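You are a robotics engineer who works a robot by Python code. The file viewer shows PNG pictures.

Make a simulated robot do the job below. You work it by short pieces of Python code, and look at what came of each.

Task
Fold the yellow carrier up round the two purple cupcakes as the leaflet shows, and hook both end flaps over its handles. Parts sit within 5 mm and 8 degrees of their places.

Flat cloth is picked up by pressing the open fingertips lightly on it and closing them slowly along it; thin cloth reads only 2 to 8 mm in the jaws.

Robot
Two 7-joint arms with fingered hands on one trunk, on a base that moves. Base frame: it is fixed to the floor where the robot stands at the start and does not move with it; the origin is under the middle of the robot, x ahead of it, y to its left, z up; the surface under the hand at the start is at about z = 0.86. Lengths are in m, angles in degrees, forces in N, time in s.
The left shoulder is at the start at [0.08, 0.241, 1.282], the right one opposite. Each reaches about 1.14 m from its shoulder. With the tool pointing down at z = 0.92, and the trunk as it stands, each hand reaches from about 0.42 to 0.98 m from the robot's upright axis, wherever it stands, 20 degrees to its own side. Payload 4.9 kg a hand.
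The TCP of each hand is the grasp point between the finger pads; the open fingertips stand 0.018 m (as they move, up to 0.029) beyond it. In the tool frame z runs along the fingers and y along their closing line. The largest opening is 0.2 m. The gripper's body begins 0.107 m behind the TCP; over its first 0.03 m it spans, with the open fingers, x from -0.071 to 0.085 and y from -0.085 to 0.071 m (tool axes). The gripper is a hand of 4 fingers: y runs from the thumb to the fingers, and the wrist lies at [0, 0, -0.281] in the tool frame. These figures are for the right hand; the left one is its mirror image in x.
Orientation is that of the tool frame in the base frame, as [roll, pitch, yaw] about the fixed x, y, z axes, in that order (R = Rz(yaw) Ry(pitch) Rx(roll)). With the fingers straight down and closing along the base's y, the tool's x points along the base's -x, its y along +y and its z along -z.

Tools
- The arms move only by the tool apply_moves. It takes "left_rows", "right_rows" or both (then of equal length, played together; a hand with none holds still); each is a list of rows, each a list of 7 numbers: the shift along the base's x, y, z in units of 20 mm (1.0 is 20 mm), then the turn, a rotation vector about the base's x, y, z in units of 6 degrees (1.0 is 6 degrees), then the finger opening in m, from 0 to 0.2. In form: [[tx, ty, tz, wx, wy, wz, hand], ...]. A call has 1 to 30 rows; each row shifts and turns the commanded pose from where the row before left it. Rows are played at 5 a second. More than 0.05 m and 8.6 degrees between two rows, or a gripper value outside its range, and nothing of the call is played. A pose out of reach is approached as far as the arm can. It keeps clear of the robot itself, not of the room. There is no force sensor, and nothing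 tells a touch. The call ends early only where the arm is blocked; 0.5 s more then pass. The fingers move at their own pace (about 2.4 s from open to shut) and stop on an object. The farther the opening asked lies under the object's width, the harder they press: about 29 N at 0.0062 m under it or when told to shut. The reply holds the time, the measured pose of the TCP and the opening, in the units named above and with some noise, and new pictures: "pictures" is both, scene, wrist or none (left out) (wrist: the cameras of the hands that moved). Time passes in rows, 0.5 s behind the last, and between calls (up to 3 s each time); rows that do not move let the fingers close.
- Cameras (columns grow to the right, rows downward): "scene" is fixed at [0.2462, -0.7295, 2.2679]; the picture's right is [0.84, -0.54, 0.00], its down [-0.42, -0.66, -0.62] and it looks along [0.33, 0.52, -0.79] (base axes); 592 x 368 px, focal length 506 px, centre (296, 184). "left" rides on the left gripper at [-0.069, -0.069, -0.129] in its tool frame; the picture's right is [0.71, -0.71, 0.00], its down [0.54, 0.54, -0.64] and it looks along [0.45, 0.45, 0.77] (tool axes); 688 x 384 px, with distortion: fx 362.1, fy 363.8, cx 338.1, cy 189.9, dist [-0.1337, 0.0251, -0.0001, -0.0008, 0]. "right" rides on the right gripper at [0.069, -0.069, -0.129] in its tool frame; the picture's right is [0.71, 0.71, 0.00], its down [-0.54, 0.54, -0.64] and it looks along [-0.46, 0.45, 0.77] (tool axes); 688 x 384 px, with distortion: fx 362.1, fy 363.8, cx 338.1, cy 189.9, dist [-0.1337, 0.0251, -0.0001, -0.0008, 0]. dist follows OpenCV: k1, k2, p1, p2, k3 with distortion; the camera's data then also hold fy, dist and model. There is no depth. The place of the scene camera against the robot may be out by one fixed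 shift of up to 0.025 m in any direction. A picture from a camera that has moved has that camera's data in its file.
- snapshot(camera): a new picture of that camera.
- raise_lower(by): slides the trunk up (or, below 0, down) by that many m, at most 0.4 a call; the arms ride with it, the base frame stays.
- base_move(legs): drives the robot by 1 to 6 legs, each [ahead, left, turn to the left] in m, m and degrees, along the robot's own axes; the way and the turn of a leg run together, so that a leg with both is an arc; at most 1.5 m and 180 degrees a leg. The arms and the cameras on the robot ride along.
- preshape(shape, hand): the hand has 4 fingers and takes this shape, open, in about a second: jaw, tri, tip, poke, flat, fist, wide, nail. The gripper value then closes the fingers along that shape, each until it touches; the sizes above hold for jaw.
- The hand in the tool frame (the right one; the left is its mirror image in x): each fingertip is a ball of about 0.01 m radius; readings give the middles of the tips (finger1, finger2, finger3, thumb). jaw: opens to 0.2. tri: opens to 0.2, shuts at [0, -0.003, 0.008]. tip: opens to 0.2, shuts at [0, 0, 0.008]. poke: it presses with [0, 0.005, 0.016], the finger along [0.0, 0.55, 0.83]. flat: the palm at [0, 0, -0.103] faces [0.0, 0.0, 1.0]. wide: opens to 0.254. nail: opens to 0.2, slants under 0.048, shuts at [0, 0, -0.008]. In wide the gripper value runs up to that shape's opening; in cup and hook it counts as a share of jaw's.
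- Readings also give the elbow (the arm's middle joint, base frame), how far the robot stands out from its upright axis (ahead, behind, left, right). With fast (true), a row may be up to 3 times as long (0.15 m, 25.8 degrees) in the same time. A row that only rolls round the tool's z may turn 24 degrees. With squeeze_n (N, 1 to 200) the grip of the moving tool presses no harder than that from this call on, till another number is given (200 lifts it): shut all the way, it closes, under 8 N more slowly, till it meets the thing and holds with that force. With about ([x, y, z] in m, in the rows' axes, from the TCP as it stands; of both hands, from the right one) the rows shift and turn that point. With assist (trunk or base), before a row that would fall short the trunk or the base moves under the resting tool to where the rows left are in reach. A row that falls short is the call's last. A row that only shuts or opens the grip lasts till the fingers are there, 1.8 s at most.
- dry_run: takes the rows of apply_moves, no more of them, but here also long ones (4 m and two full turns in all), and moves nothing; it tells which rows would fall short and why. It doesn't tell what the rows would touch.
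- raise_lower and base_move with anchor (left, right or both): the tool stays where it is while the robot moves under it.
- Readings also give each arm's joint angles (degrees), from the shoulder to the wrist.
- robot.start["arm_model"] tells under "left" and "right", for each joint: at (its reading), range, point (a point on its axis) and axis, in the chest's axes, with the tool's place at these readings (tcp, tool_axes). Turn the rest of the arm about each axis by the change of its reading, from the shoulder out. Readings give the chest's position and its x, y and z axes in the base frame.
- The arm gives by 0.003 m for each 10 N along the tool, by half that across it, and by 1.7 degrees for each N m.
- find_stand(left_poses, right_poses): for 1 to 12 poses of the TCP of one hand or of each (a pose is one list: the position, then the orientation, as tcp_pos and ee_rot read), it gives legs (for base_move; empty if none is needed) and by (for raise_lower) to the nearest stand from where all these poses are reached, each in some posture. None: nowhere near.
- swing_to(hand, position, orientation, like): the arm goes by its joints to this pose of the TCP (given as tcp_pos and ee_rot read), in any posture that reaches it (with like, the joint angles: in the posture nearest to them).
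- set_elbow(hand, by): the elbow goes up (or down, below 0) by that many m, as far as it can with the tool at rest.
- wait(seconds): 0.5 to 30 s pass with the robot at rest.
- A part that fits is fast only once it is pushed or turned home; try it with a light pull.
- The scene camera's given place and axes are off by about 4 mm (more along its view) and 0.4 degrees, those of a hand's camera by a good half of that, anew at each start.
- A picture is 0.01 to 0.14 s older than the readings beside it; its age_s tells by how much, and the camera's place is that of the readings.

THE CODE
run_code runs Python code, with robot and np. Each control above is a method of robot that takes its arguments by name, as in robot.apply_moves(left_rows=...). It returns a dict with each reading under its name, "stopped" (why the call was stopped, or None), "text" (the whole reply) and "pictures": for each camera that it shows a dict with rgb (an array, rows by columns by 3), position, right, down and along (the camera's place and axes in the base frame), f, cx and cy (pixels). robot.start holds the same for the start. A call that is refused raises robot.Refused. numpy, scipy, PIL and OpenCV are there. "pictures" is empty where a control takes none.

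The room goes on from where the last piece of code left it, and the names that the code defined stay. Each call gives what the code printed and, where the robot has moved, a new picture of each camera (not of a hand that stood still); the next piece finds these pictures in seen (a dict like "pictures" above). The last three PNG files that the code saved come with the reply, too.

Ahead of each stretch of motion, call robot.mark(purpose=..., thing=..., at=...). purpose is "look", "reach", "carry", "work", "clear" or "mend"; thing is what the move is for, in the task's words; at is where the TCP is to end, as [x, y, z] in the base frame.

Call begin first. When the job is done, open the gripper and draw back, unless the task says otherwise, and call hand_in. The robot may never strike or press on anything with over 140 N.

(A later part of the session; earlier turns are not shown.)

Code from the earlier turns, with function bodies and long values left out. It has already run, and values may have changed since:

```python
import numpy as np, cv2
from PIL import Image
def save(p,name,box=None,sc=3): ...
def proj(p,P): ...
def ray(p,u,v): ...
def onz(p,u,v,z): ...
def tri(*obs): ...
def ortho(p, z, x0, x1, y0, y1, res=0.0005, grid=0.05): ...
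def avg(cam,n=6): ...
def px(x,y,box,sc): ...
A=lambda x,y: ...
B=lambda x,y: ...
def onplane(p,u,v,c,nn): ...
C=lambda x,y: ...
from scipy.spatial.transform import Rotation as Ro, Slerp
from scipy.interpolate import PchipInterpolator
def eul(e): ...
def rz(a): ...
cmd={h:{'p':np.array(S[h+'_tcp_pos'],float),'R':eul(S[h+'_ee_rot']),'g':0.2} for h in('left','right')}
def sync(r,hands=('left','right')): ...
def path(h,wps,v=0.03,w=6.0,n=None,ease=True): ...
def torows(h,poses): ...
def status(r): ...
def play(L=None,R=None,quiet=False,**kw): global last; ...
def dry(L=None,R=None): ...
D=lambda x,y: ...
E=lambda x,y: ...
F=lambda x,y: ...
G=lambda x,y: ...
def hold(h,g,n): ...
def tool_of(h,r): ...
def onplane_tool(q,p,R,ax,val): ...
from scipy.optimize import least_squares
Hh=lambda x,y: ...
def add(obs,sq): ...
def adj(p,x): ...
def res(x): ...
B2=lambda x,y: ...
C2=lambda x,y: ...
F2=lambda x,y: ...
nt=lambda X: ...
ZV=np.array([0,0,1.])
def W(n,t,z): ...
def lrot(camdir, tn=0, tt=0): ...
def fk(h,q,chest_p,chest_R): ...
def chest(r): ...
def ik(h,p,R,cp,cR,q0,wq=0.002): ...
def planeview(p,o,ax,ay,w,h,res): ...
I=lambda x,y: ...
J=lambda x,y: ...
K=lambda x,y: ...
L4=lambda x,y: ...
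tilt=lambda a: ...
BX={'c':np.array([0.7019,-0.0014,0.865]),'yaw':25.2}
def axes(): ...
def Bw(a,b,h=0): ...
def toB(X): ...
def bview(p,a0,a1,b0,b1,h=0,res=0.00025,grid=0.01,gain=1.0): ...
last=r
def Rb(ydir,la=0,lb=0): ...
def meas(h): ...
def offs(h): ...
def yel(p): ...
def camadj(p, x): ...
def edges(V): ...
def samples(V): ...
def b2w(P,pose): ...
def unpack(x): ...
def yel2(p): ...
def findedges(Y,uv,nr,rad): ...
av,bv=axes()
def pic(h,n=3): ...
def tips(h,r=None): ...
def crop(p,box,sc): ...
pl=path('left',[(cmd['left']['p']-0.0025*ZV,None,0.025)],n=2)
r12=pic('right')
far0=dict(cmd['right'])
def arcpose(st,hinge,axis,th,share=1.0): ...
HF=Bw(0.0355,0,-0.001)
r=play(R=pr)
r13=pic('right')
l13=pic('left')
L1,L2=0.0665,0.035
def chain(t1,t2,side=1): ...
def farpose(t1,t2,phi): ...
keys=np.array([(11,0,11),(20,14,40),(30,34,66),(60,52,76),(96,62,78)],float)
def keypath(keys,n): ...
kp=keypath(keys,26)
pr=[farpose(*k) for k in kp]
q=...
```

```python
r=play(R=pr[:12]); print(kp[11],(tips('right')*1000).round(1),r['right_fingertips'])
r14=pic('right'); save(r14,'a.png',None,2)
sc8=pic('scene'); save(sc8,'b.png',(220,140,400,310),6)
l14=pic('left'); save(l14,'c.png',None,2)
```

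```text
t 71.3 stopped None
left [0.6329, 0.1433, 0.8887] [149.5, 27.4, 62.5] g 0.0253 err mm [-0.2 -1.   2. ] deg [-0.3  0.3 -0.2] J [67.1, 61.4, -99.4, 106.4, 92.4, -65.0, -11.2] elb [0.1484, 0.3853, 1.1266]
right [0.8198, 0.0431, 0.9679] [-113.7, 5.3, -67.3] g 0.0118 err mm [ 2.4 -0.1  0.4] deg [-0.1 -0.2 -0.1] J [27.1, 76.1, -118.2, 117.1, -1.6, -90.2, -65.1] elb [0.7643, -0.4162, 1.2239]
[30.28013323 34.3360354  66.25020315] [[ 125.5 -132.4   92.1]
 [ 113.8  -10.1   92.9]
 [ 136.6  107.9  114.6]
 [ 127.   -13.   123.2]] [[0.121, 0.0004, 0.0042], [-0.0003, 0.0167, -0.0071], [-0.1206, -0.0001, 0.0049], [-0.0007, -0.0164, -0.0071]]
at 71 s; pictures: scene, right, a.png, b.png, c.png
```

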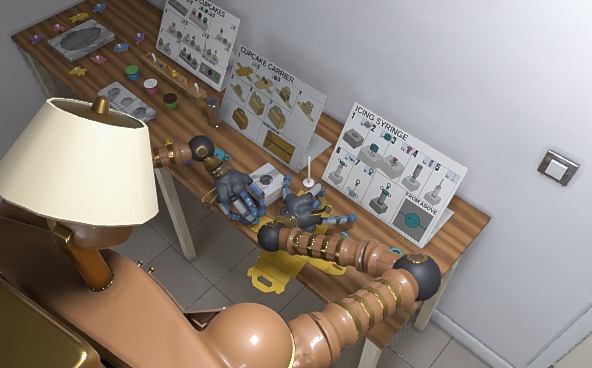

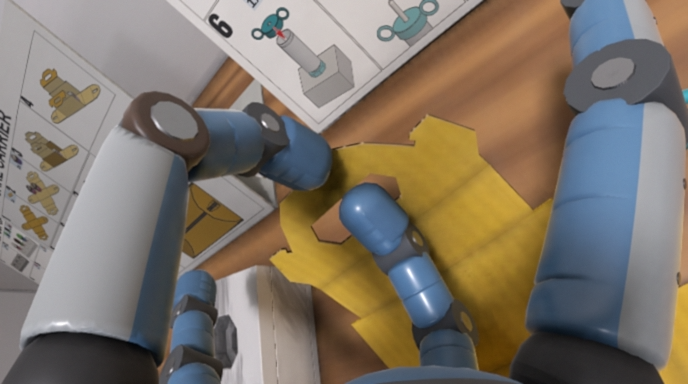

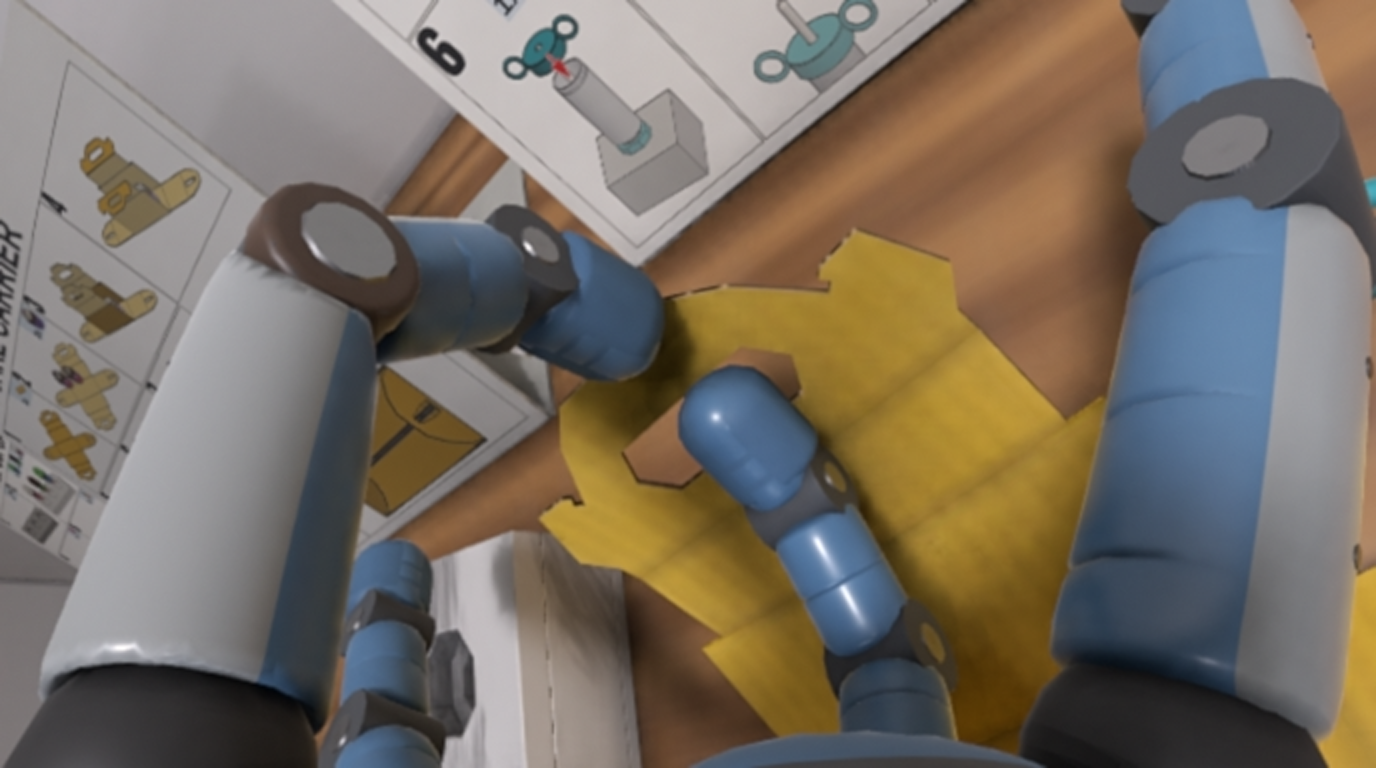

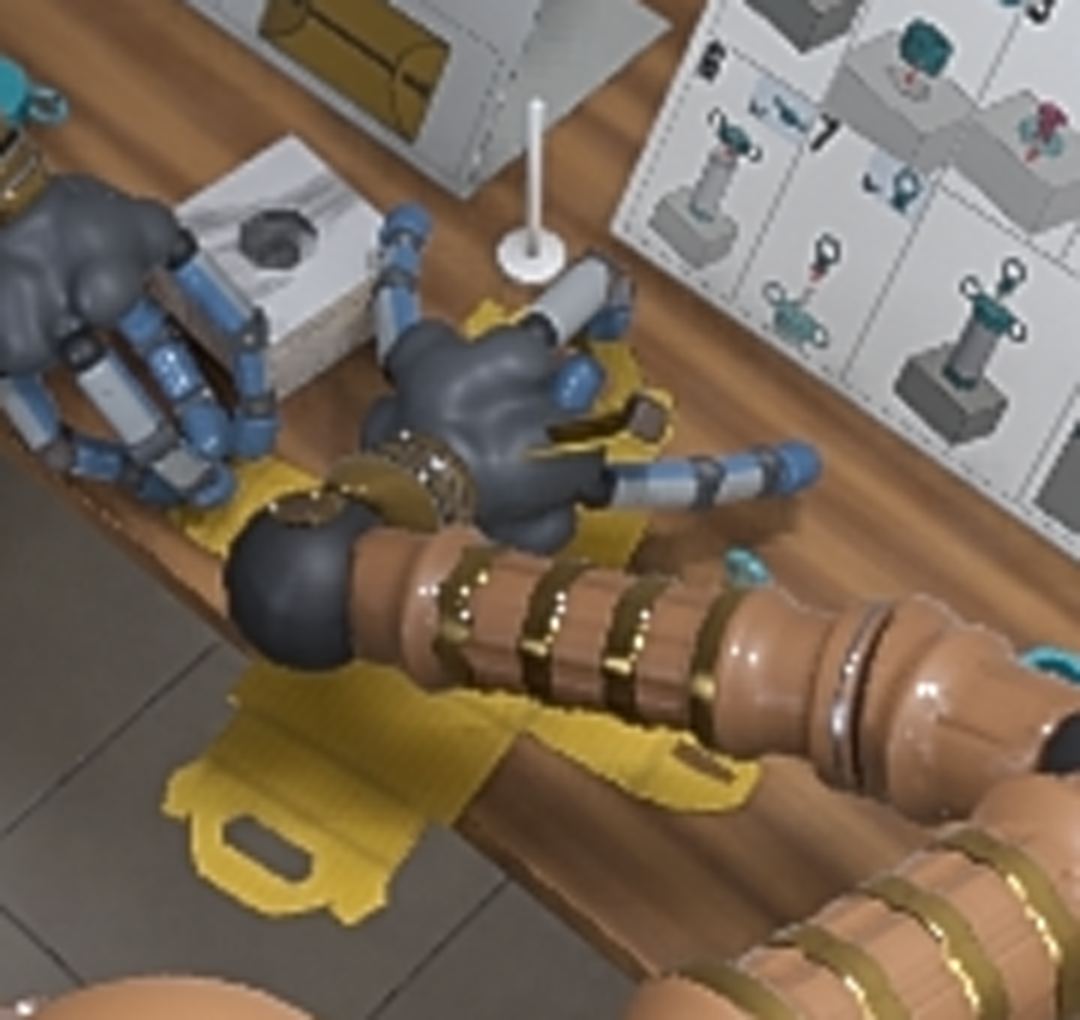

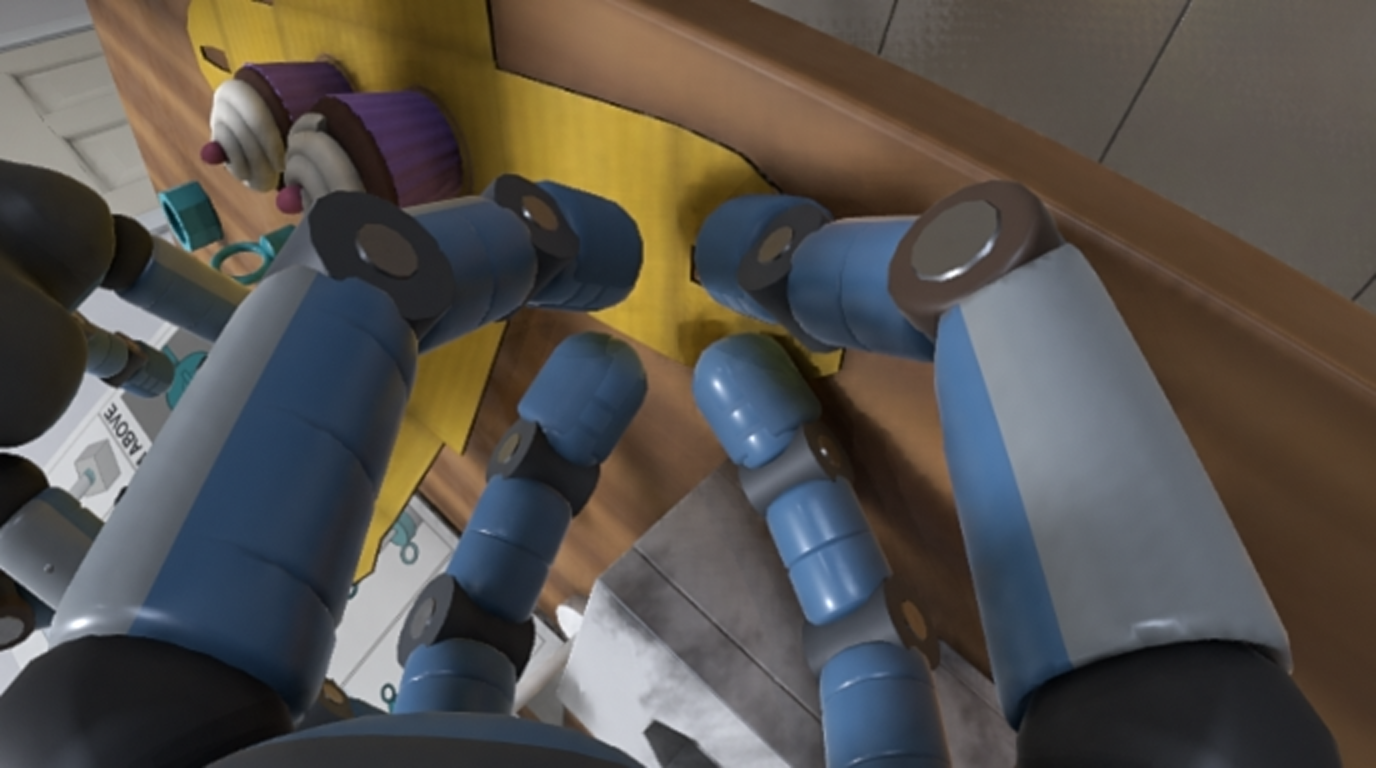

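```python
SW=[(35.5,70),(102,70),(102,-70),(35.5,-70)]
HO=[(137,60),(144,60),(154.7,66),(174.5,57.8),(173.4,45.5),(167.6,44.5),(184.6,31.4),(192.7,20.1)]
HO=HO+[(a,-b) for a,b in HO[::-1]]
HH=[(152.6,21.3),(162.3,28.3),(172.6,21.8)]; HH=HH+[(a,-b) for a,b in HH[::-1]]
FO=[(137,34.2),(154.9,32.1),(174.9,22),(186.9,11)]; FO=FO+[(a,-b) for a,b in FO[::-1]]
FS=[(142,5.5),(157,5.4),(177,3.3)]; FS=FS+[(a,-b) for a,b in FS[::-1]]
def fold(s,hinges,angs):
    # distance s along the strip -> (out, up) in mm
    u,h,ang,prev=hinges[0],-0.9,0,hinges[0]
    for k,(H_,A_) in enumerate(zip(hinges,angs)):
        if s<=H_: break
        ang+=A_; e=min(s,hinges[k+1]) if k+1<len(hinges) else s
        u+=(e-H_)*np.cos(np.radians(ang)); h+=(e-H_)*np.sin(np.radians(ang))
    return u,h
def mp(st,part,s,w):
    if part in('far','near'):
        u,h=fold(s,[35.5,102,137],st[part]); a,b=(u if part=='far' else -u),w
    else:
        u,h=fold(s,[71,137],st[part]); a,b=w,(u if part=='left' else -u)
    da,db,dy=st['pose'][:3]; c,sn=np.cos(np.radians(dy)),np.sin(np.radians(dy))
    return Bw((da+c*a-sn*b)/1000,(db+sn*a+c*b)/1000,(h+(st['pose'][3] if len(st['pose'])>3 else 0))/1000)
def polys(st):
    out=[]
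    for sd in('far','near'):
        for pg in(SW,[(102,60),(137,60),(137,-60),(102,-60)],HO,HH): out.append((sd,np.array([mp(st,sd,*v) for v in pg])))
    for sd in('left','right'):
        for pg in([(71,34.2),(137,34.2),(137,-34.2),(71,-34.2)],FO,FS): out.append((sd,np.array([mp(st,sd,*v) for v in pg])))
    return out
COL={'far':(255,0,0),'near':(0,255,255),'left':(0,255,0),'right':(255,0,255)}
def overlay(p,st,box=None,sc=2,gain=1.0,extra=None):
    box=box or (0,0,p['rgb'].shape[1],p['rgb'].shape[0]); im=np.clip(crop(p,box,sc)*gain,0,255).astype(np.uint8); ov=im.copy()
    for sd,pg in polys(st):
        pts=np.concatenate([np.linspace(pg[i],pg[(i+1)%len(pg)],5) for i in range(len(pg))])
        uv=(proj(p,pts)-box[:2]+0.5)*sc-0.5
        for i in range(len(uv)-1):
            if np.abs(uv[i:i+2]).max()<5000: cv2.line(ov,tuple(int(v*8) for v in uv[i]),tuple(int(v*8) for v in uv[i+1]),COL[sd],1,cv2.LINE_AA,3)
    for X in (extra if extra is not None else []):
        uv=(proj(p,X)-box[:2]+0.5)*sc-0.5; cv2.drawMarker(ov,(int(uv[0]),int(uv[1])),(0,255,0),0,10,1)
    return cv2.addWeighted(im,0.35,ov,0.65,0)
def out(im,n): Image.fromarray(im).save(n)
st={'pose':[0,0,0],'far':[30.3,34.3,1.6],'near':[0,0,0],'left':[0,0],'right':[0,0]}
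out(overlay(l14,st,(0,0,450,384),3),'a.png'); out(overlay(sc8,st,(220,140,400,310),6),'b.png'); out(overlay(r14,st),'c.png')
```

```text
at 71 s; pictures: a.png, b.png, c.png
```

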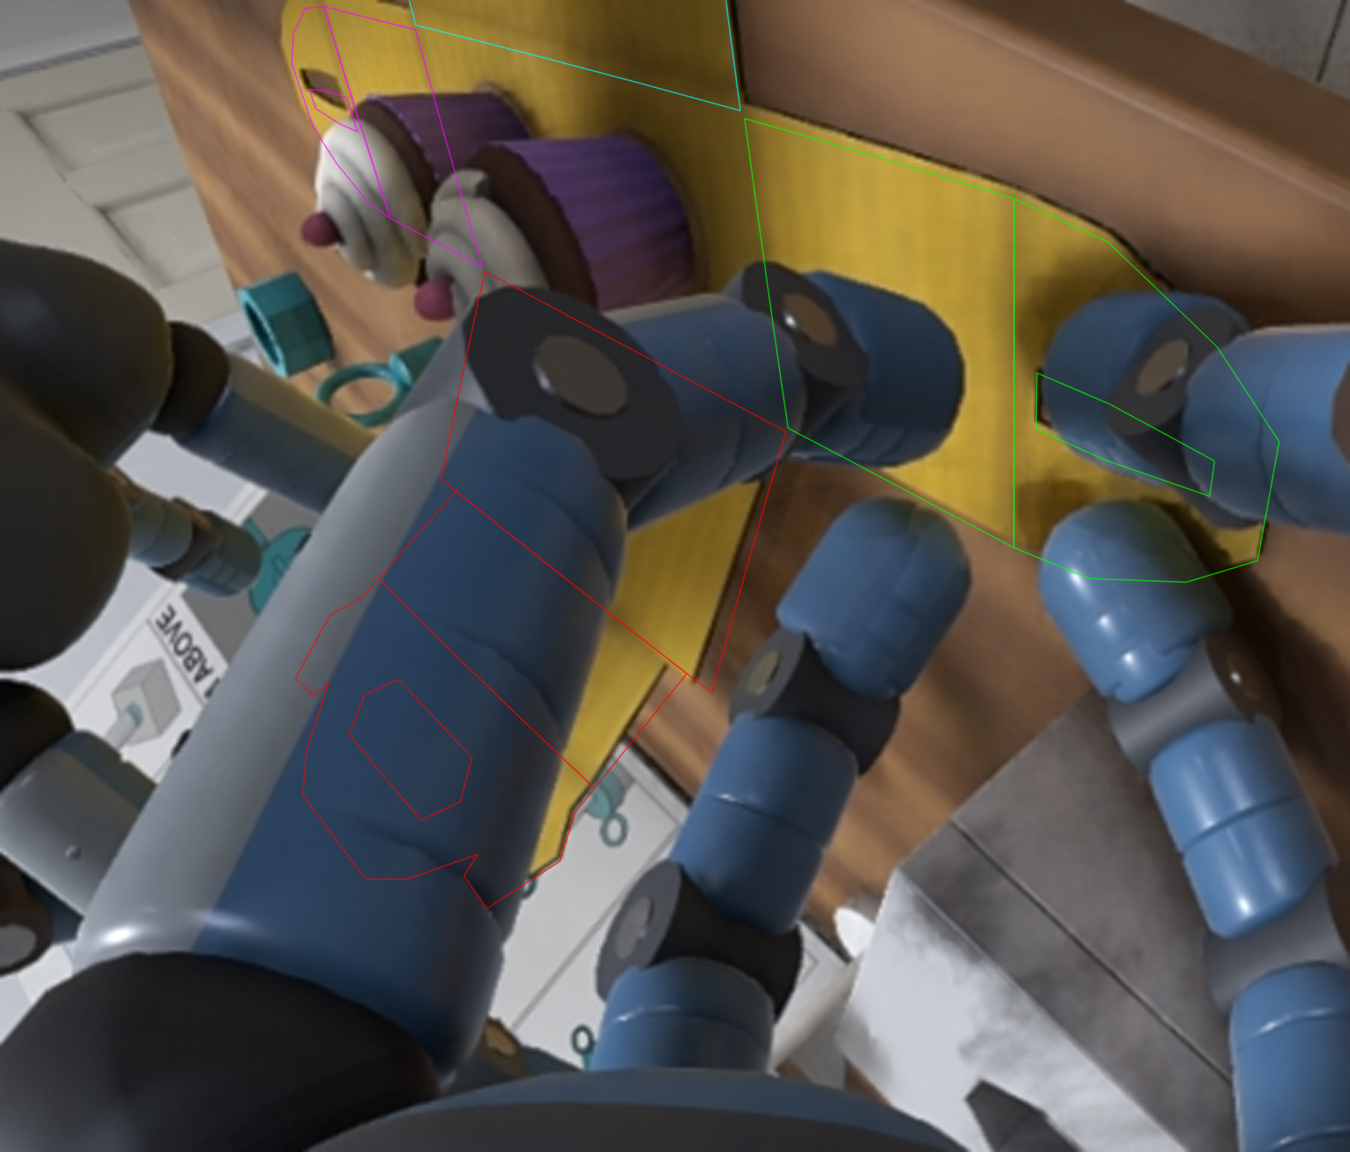

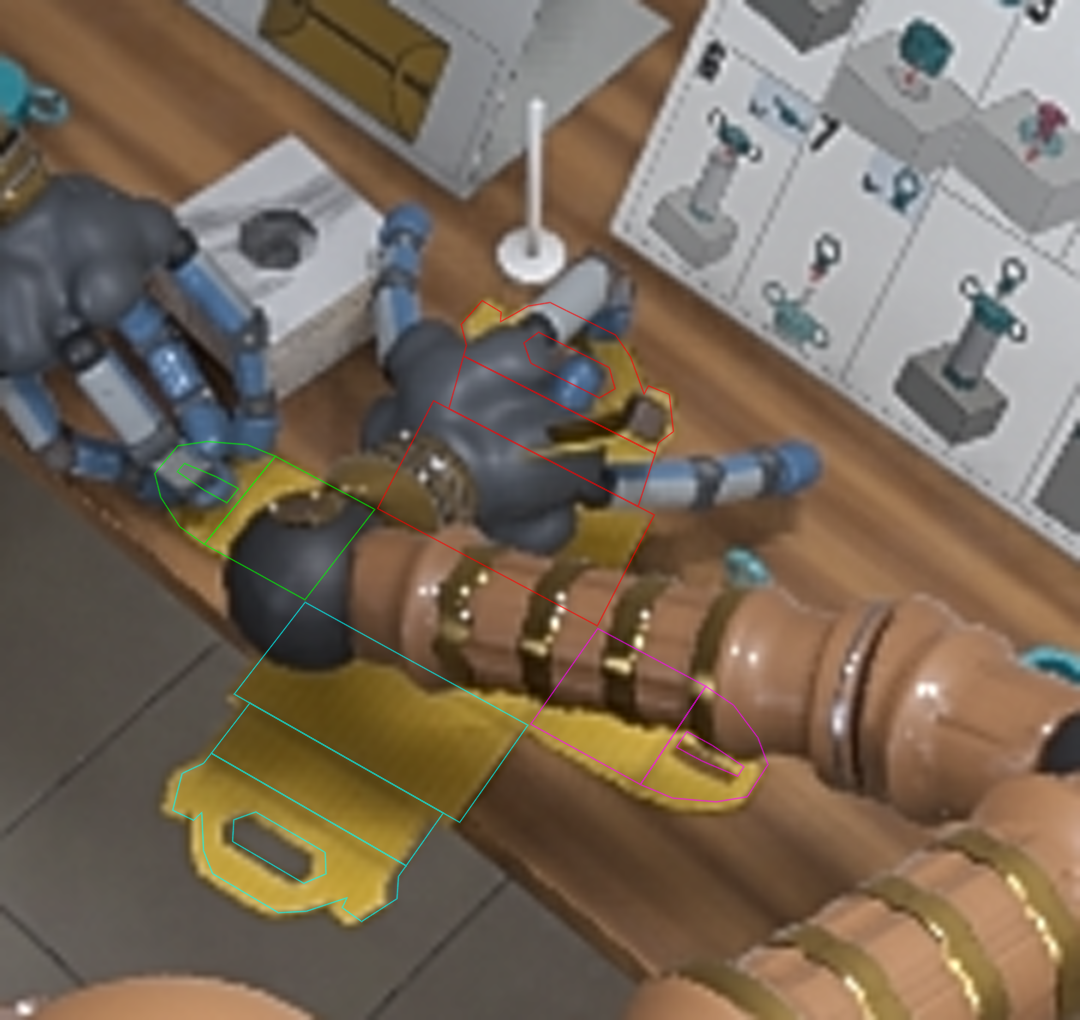

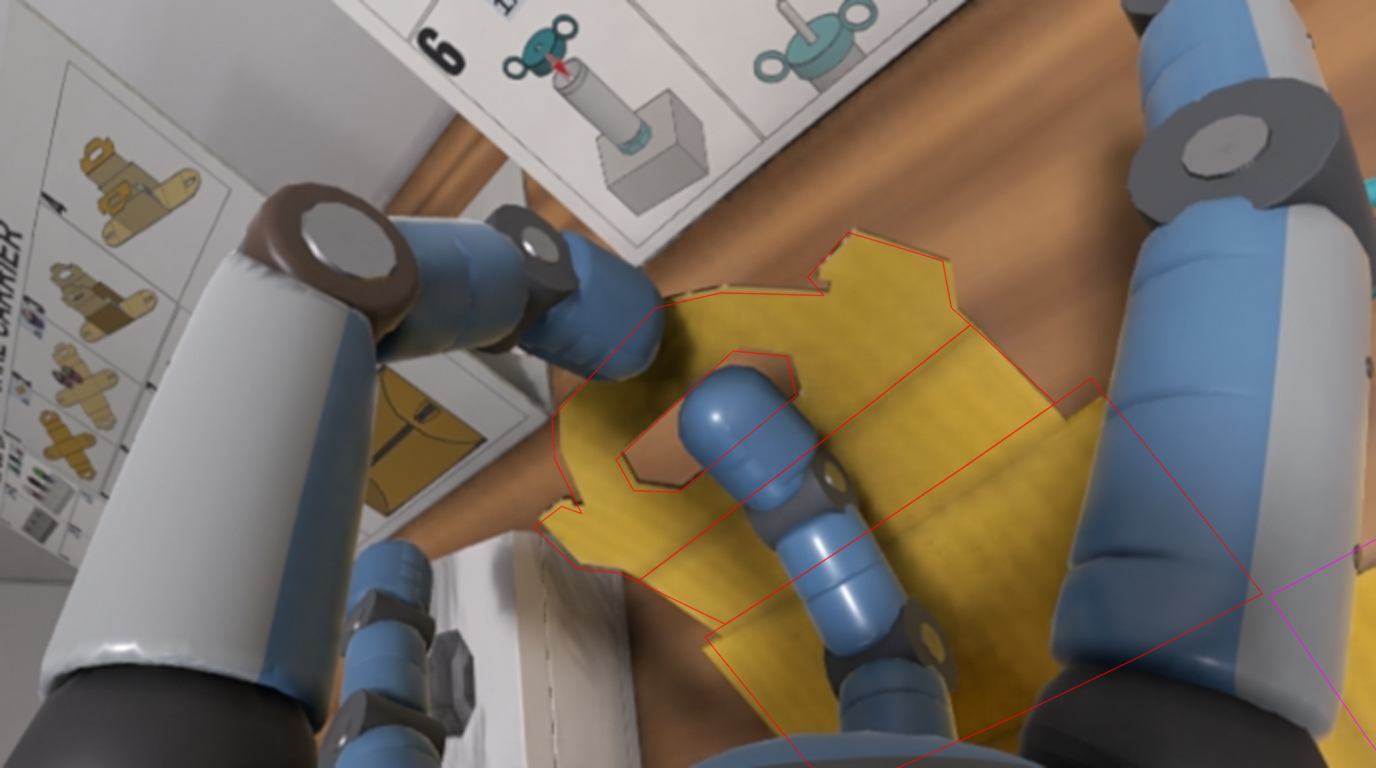

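```python
pl=path('left',[(cmd['left']['p']-0.0015*ZV,None,0.025)],n=1)
r=play(L=pl,R=pr[12:19]); print(kp[18],(tips('left')*1000).round(1),(tips('right')*1000).round(1))
r15=pic('right'); sc9=pic('scene'); l15=pic('left')
st={'pose':[-3,0,-0.5],'far':[kp[18][0]+2,kp[18][1]-6,kp[18][2]-kp[18][0]-kp[18][1]+4],'near':[0,0,0],'left':[0,0],'right':[0,0]}
out(overlay(l15,st,(0,0,450,384),3),'a.png'); out(overlay(sc9,st,(220,140,400,310),6),'b.png'); out(overlay(r15,st),'c.png')
```

```text
t 73.9 stopped None
left [0.6328, 0.1436, 0.8886] [149.5, 27.4, 62.5] g 0.0248 err mm [-0.3 -0.7  3.4] deg [-0.3  0.3 -0.2] J [67.0, 61.4, -99.4, 106.2, 92.5, -65.1, -11.3] elb [0.1484, 0.3853, 1.1266]
right [0.7545, 0.0122, 0.9957] [-103.7, 5.6, -66.0] g 0.0003 err mm [ 0.2 -1.3  0. ] deg [-0.2  0.1  0.3] J [25.4, 74.2, -124.5, 125.0, -14.8, -104.4, -62.4] elb [0.7592, -0.4022, 1.2061]
[65.52255639 54.08061788 76.51206379] [[-14.8 141.1  29.5]
 [ 15.9 141.6  29.8]
 [ 16.2 164.9  10. ]
 [-15.5 165.1   9.8]] [[  56.3 -133.9  120.6]
 [  44.5  -11.7  127.2]
 [  59.6  110.1  144.3]
 [  48.7  -12.1  142.2]]
at 74 s; pictures: scene, right, a.png, b.png, c.png
```

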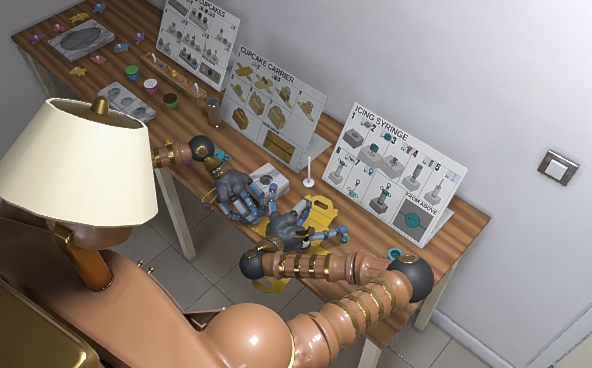

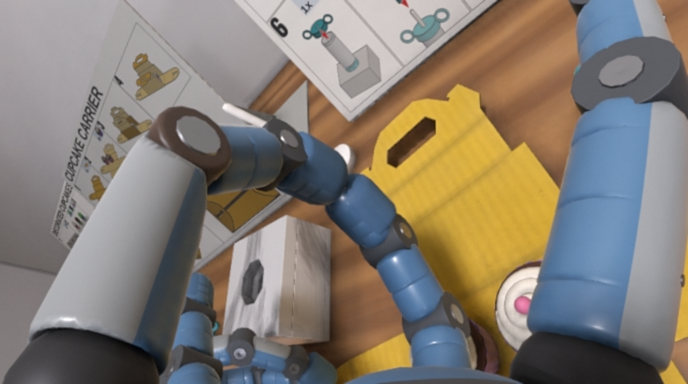

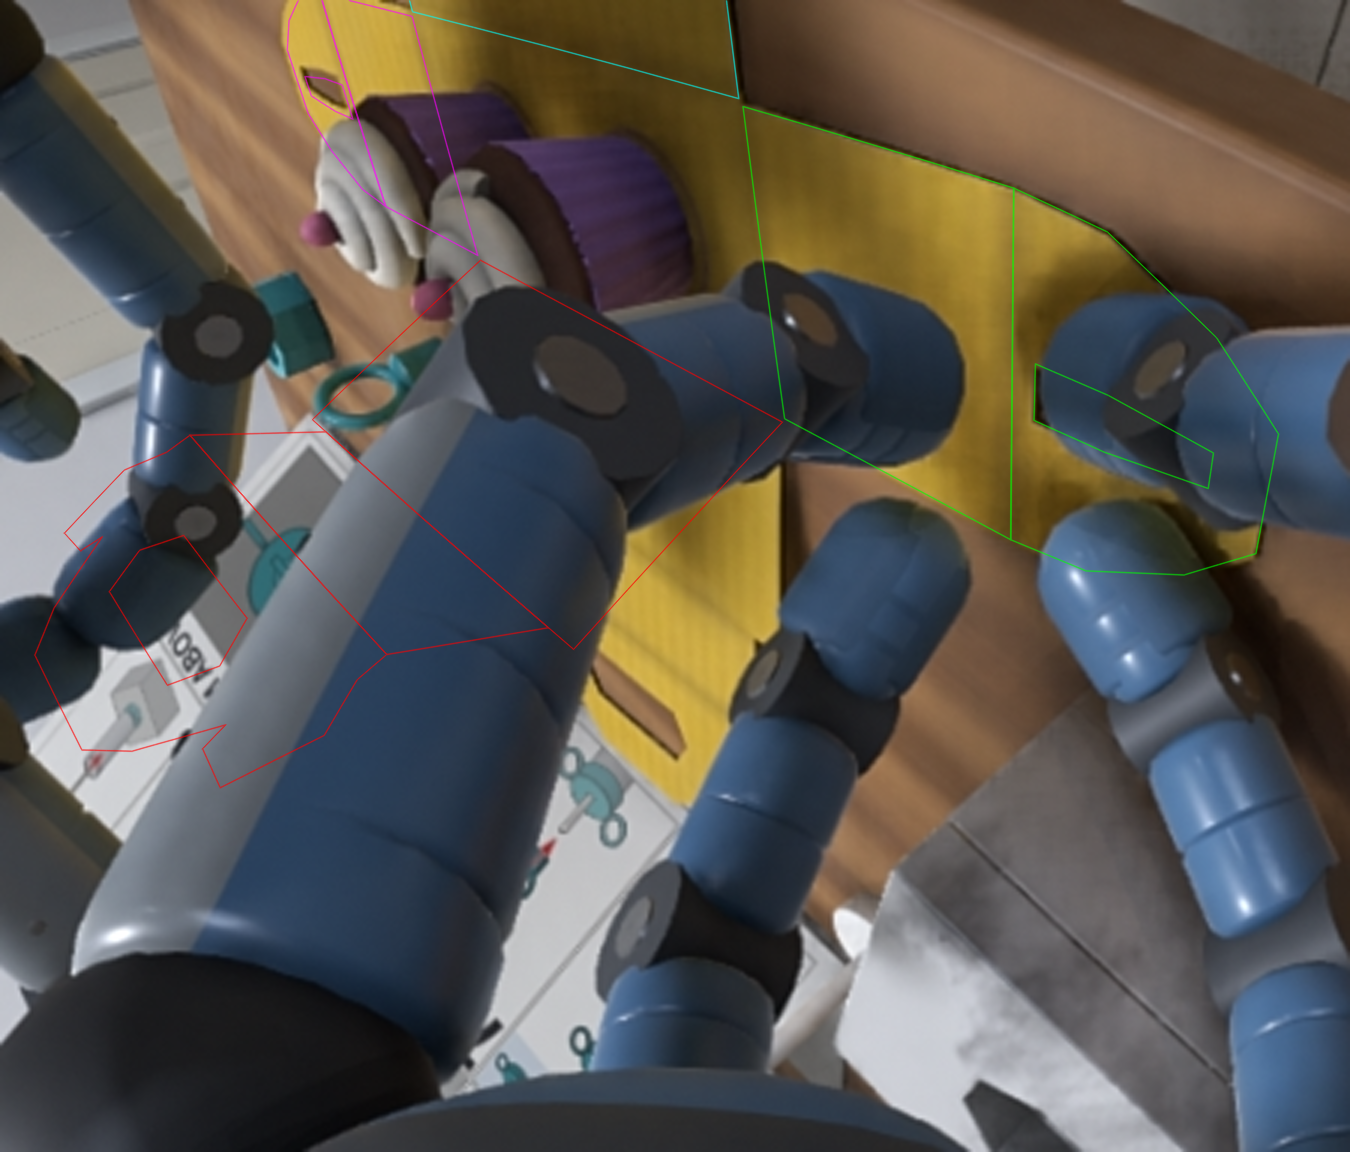

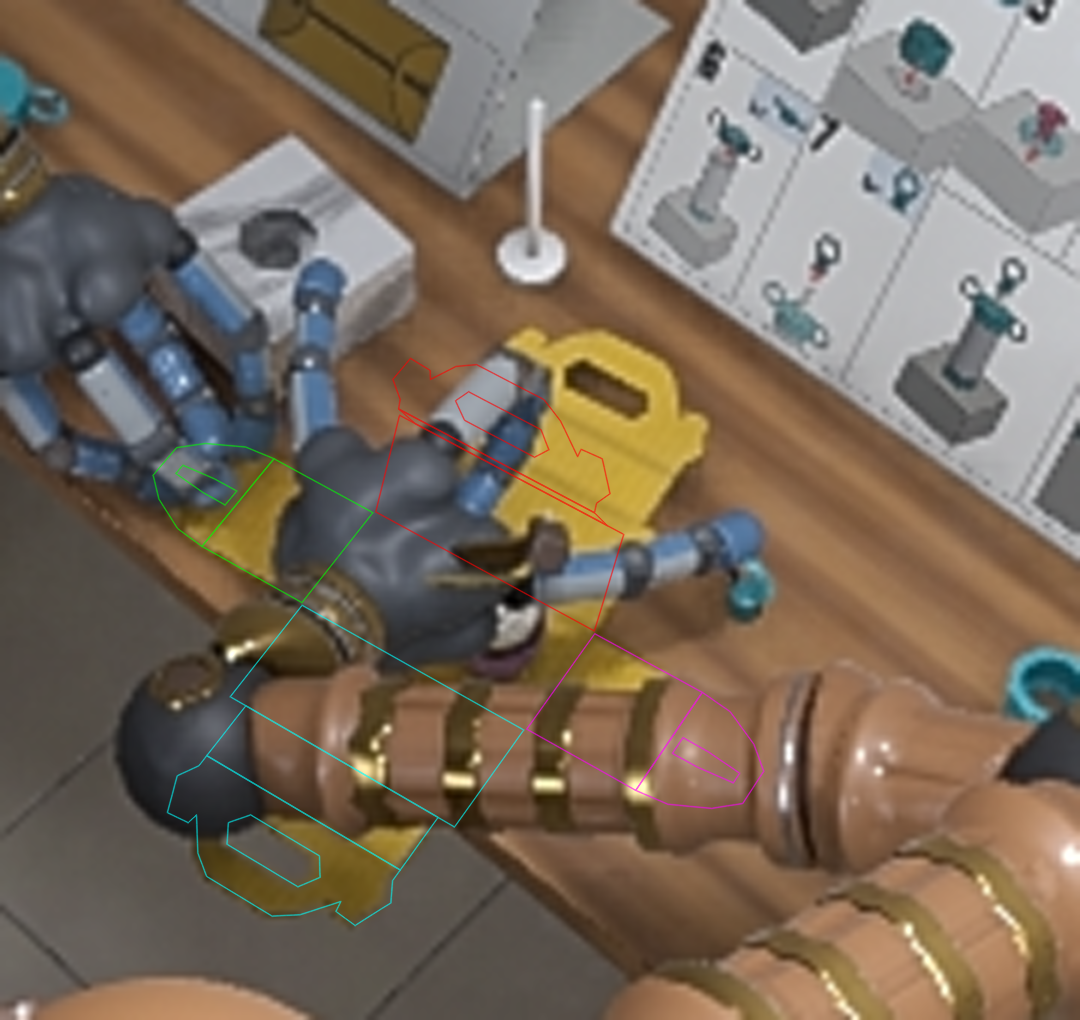

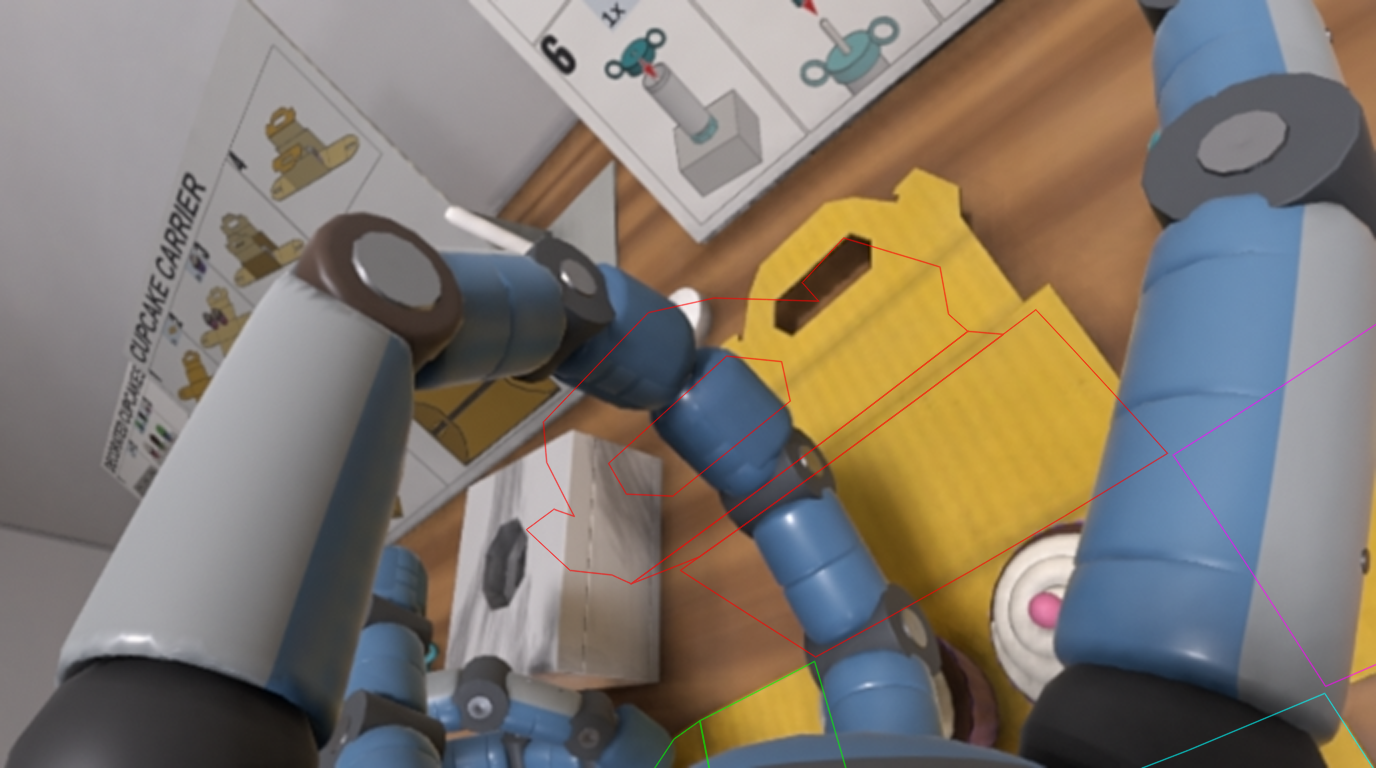

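```python
def fitpts(st,obs,free,prior=8.0,verbose=True):
    import copy
    keys=[(k,i) for k in free for i in range(len(st[k]))]
    x0=np.array([st[k][i] for k,i in keys],float)
    def mk(x):
        s=copy.deepcopy(st)
        for (k,i),v in zip(keys,x): s[k][i]=float(v)
        return s
    def f(x):
        s=mk(x); return np.r_[np.concatenate([proj(o[0][0],mp(s,*o[1:]))-np.array(o[0][1:]) for o in obs]),(x-x0)/prior/3]
    sol=least_squares(f,x0,loss='soft_l1'); s=mk(sol.x)
    if verbose: print({k:np.round(v,1).tolist() for k,v in s.items()},'res',np.abs(f(sol.x)[:2*len(obs)]).reshape(-1,2).max(1).round(1))
    return s
def Q(p,box=(0,0),sc=2): return lambda x,y:(p,)+px(x,y,box,sc)
a=Q(r15); b=Q(sc9,(220,140),6); c=Q(l15,(0,0),3)
obs=[(a(1049,285),'far',102,-70),(a(1024,302),'far',102,-60),(a(959,186),'far',154.7,-66),(a(916,168),'far',174.5,-57.8),(a(872,265),'far',152.6,-21.3),(a(851,235),'far',172.6,-21.8),(a(792,335),'far',152.6,21.3),(a(776,302),'far',172.6,21.8),(a(825,204),'far',192.7,-20.1),(a(758,268),'far',192.7,20.1),
(b(697,412),'far',174.5,-57.8),(b(530,328),'far',174.5,57.8),(c(686,745),'far',162.3,28.3),(c(679,714),'far',152.6,21.3),(c(743,104),'left',71,-34.2),(c(1110,230),'left',154.9,-32.1),(c(1257,558),'left',186.9,11),(c(304,68),'right',177,-3.3)]
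st['far']=[12,3,0]; st=fitpts(st,obs,['pose','far'])
out(overlay(r15,st),'a.png'); out(overlay(l15,st,(0,0,450,384),3),'b.png')
a=Q(r14); b=Q(sc8,(220,140),6); c=Q(l14,(0,0),3)
obs=[(a(1102,397),'far',102,-70),(a(1066,420),'far',102,-60),(a(950,261),'far',154.7,-66),(a(856,230),'far',174.5,-57.8),(a(704,649),'far',102,70),(a(542,518),'far',174.5,57.8),(a(624,455),'far',172.6,21.8),(c(698,682),'far',102,70),(c(666,664),'far',102,60),(c(560,855),'far',154.7,66),(c(743,104),'left',71,-34.2),(c(304,68),'right',177,-3.3)]
s2=dict(st); s2['far']=[33,22,10]; _=fitpts(s2,obs,['pose','far'])
```

```text
{'pose': [-4.1, -0.2, -1.1], 'far': [9.5, -0.0, 0.8], 'near': [0, 0, 0], 'left': [0, 0], 'right': [0, 0]} res [0.3 1.1 0.8 0.3 2.5 0.9 0.7 0.8 0.3 1.1 1.6 0.2 1.  1.6 0.1 1.7 1.5 0.8]
{'pose': [-4.0, 0.5, -0.8], 'far': [32.6, 21.6, 10.9], 'near': [0, 0, 0], 'left': [0, 0], 'right': [0, 0]} res [2.3 1.8 0.3 0.1 1.  1.7 1.3 0.4 2.5 1.2 0.8 0.8]
at 74 s; pictures: a.png, b.png
```

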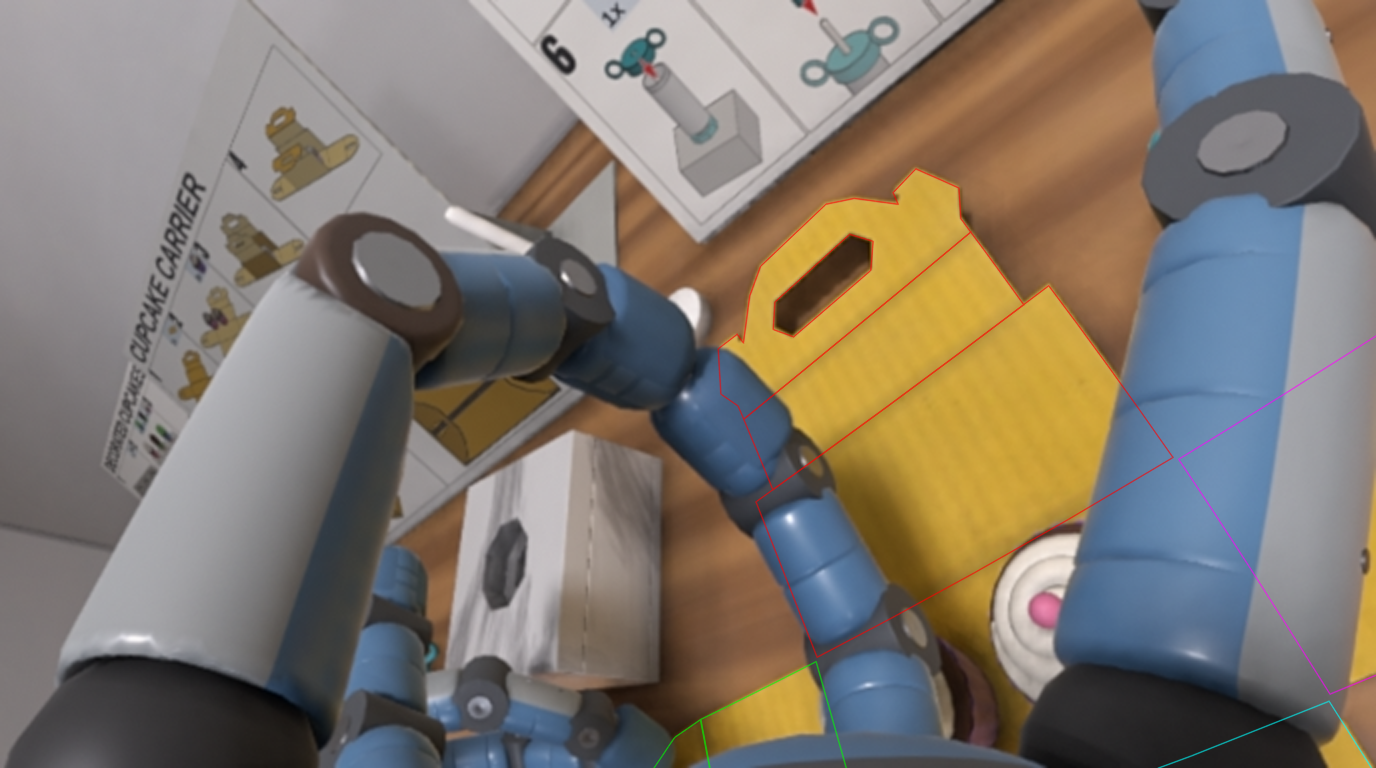

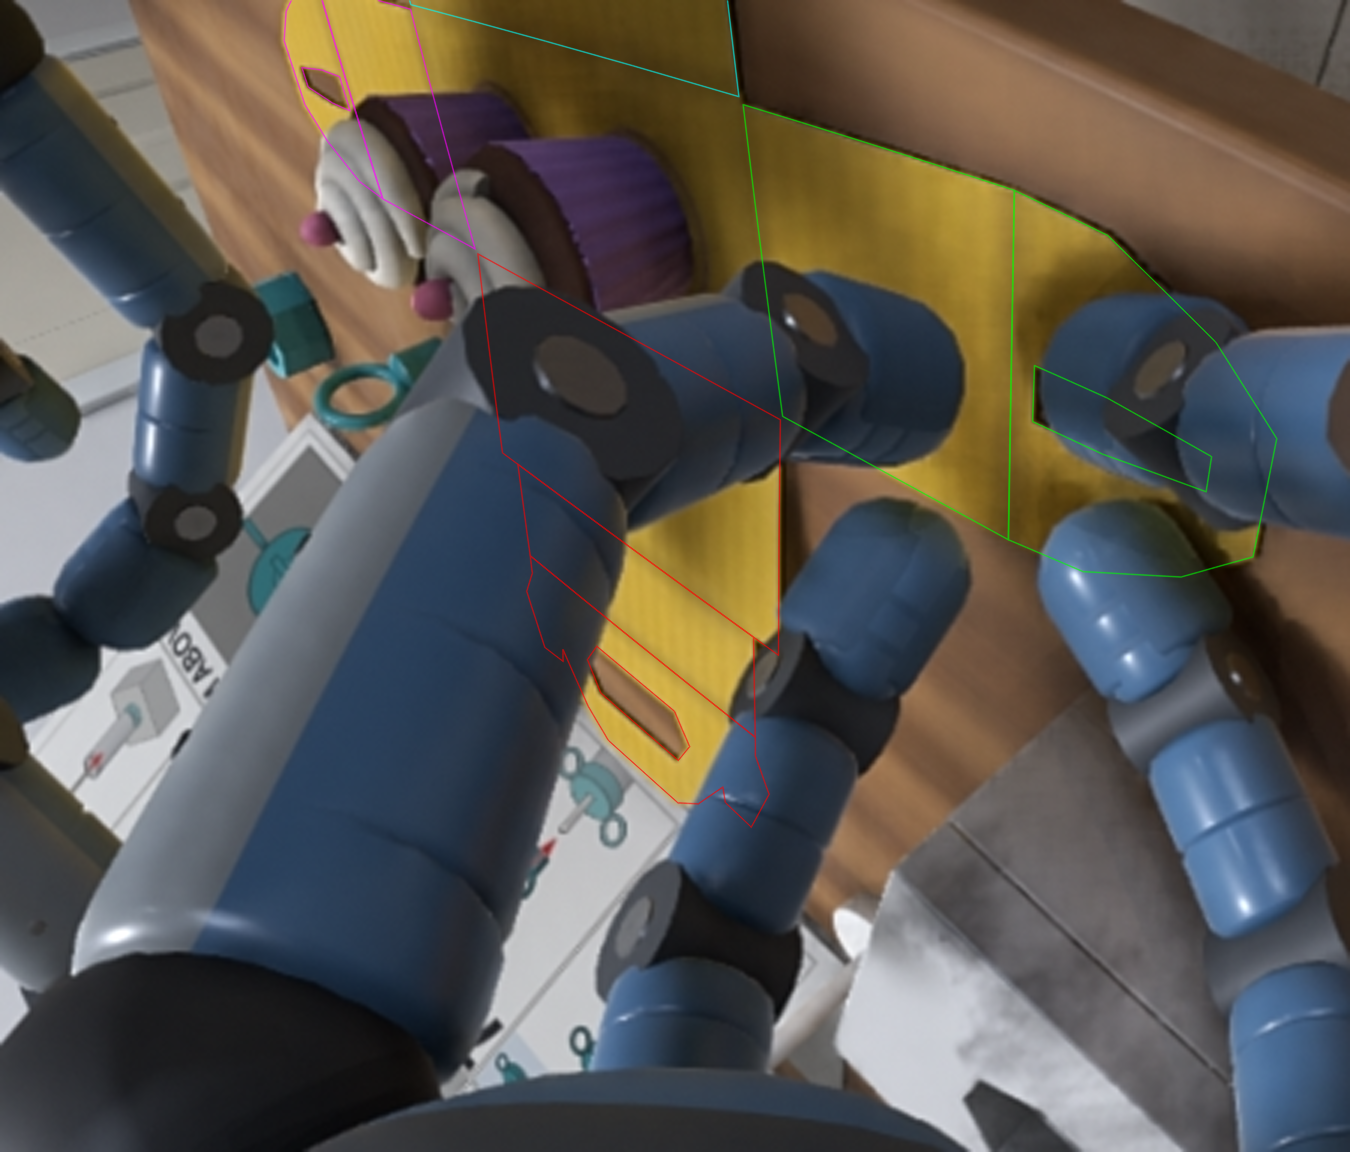

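```python
def rebase(st):
    global av,bv
    da,db,dy=st['pose'][:3]; BX['c']=Bw(da/1000,db/1000,0); BX['yaw']+=dy; av,bv=axes(); st['pose']=[0,0,0]
rebase(st); print(BX)
def side_pt(ang,s,off,b,side=1):
    """point on a side strip: s mm along, off mm toward the inner face"""
    u,h=fold(s,[35.5,102,137],ang); ph=np.radians(sum(ang[:1+(s>102)+(s>137)]))
    return Bw(side*(u-off*np.sin(ph))/1000,b,(h+off*np.cos(ph))/1000)
G48=0.046; TH=np.array([0,-(G48/2+0.01),-0.008])
def at_tip(X,R,tip): return X-R.apply(tip)
bH=-0.043
R18=Rb(180,18,0)
ball0=Bw(0.192,bH,0.0095); ball1=Bw(0.160,bH,0.0095)
robot.mark(purpose='mend',thing='far side of the carrier: thumb under its ear',at=[float(x) for x in at_tip(ball1,R18,TH)])
pr=path('right',[(Bw(0.10,-0.03,0.135),Rb(178,-40),G48),(Bw(0.15,bH,0.085),Rb(180,5),G48),(at_tip(ball0+[0,0,0.012],R18,TH),R18,G48)],v=0.025,w=7)
for x in pr[::2]: print((toB(x[0])*1000).round(),(toB(x[0]+x[1].apply([-0.146,0,-0.0125]))*1000).round(),(toB(x[0]+x[1].apply([0.146,0,-0.0125]))*1000).round())
r=play(R=pr,squeeze_n=20); print((tips('right')*1000).round(1),r['right_fingertips'])
r16=pic('right'); out(overlay(r16,st),'a.png')
```

```text
{'c': array([ 0.69612049, -0.00185153,  0.86260177]), 'yaw': 24.029628561390144}
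[ 62. -11. 133.] [ 51. 134. 151.] [  49. -157.  123.]
[ 76. -19. 135.] [ 67. 127. 151.] [  62. -164.  130.]
[ 91. -26. 135.] [ 86. 120. 149.] [  78. -172.  137.]
[107. -33. 134.] [103. 113. 147.] [  96. -179.  142.]
[124. -38. 123.] [122. 108. 137.] [ 117. -184.  134.]
[141. -42. 105.] [140. 104. 117.] [ 138. -188.  116.]
[152. -43.  79.] [153. 103.  92.] [ 153. -189.   92.]
[157. -43.  34.] [161. 103.  45.] [ 161. -189.   45.]
t 77.6 stopped None
left [0.6329, 0.1434, 0.8884] [149.5, 27.4, 62.5] g 0.0253 err mm [-0.2 -0.9  3.2] deg [-0.3  0.3 -0.2] J [67.1, 61.3, -99.6, 106.3, 92.3, -65.0, -11.3] elb [0.1471, 0.3846, 1.1305]
right [0.8584, 0.0241, 0.885] [161.8, 0.2, -65.8] g 0.047 err mm [ 0.3  0.8 -1.7] deg [0.1 0.3 0.2] J [12.8, 74.6, -90.6, 54.1, 90.2, -93.4, -137.0] elb [0.7466, -0.3031, 1.2311]
[[ 163.3 -188.7   33.4]
 [ 129.5  -41.6   40.7]
 [ 163.   104.1   35.4]
 [ 192.5  -42.2   19.1]] [[0.1463, -0.0003, -0.0122], [-0.0009, 0.0335, -0.0083], [-0.1465, -0.0005, -0.0133], [-0.0001, -0.0331, -0.0074]]
at 78 s; pictures: scene, right, a.png
```

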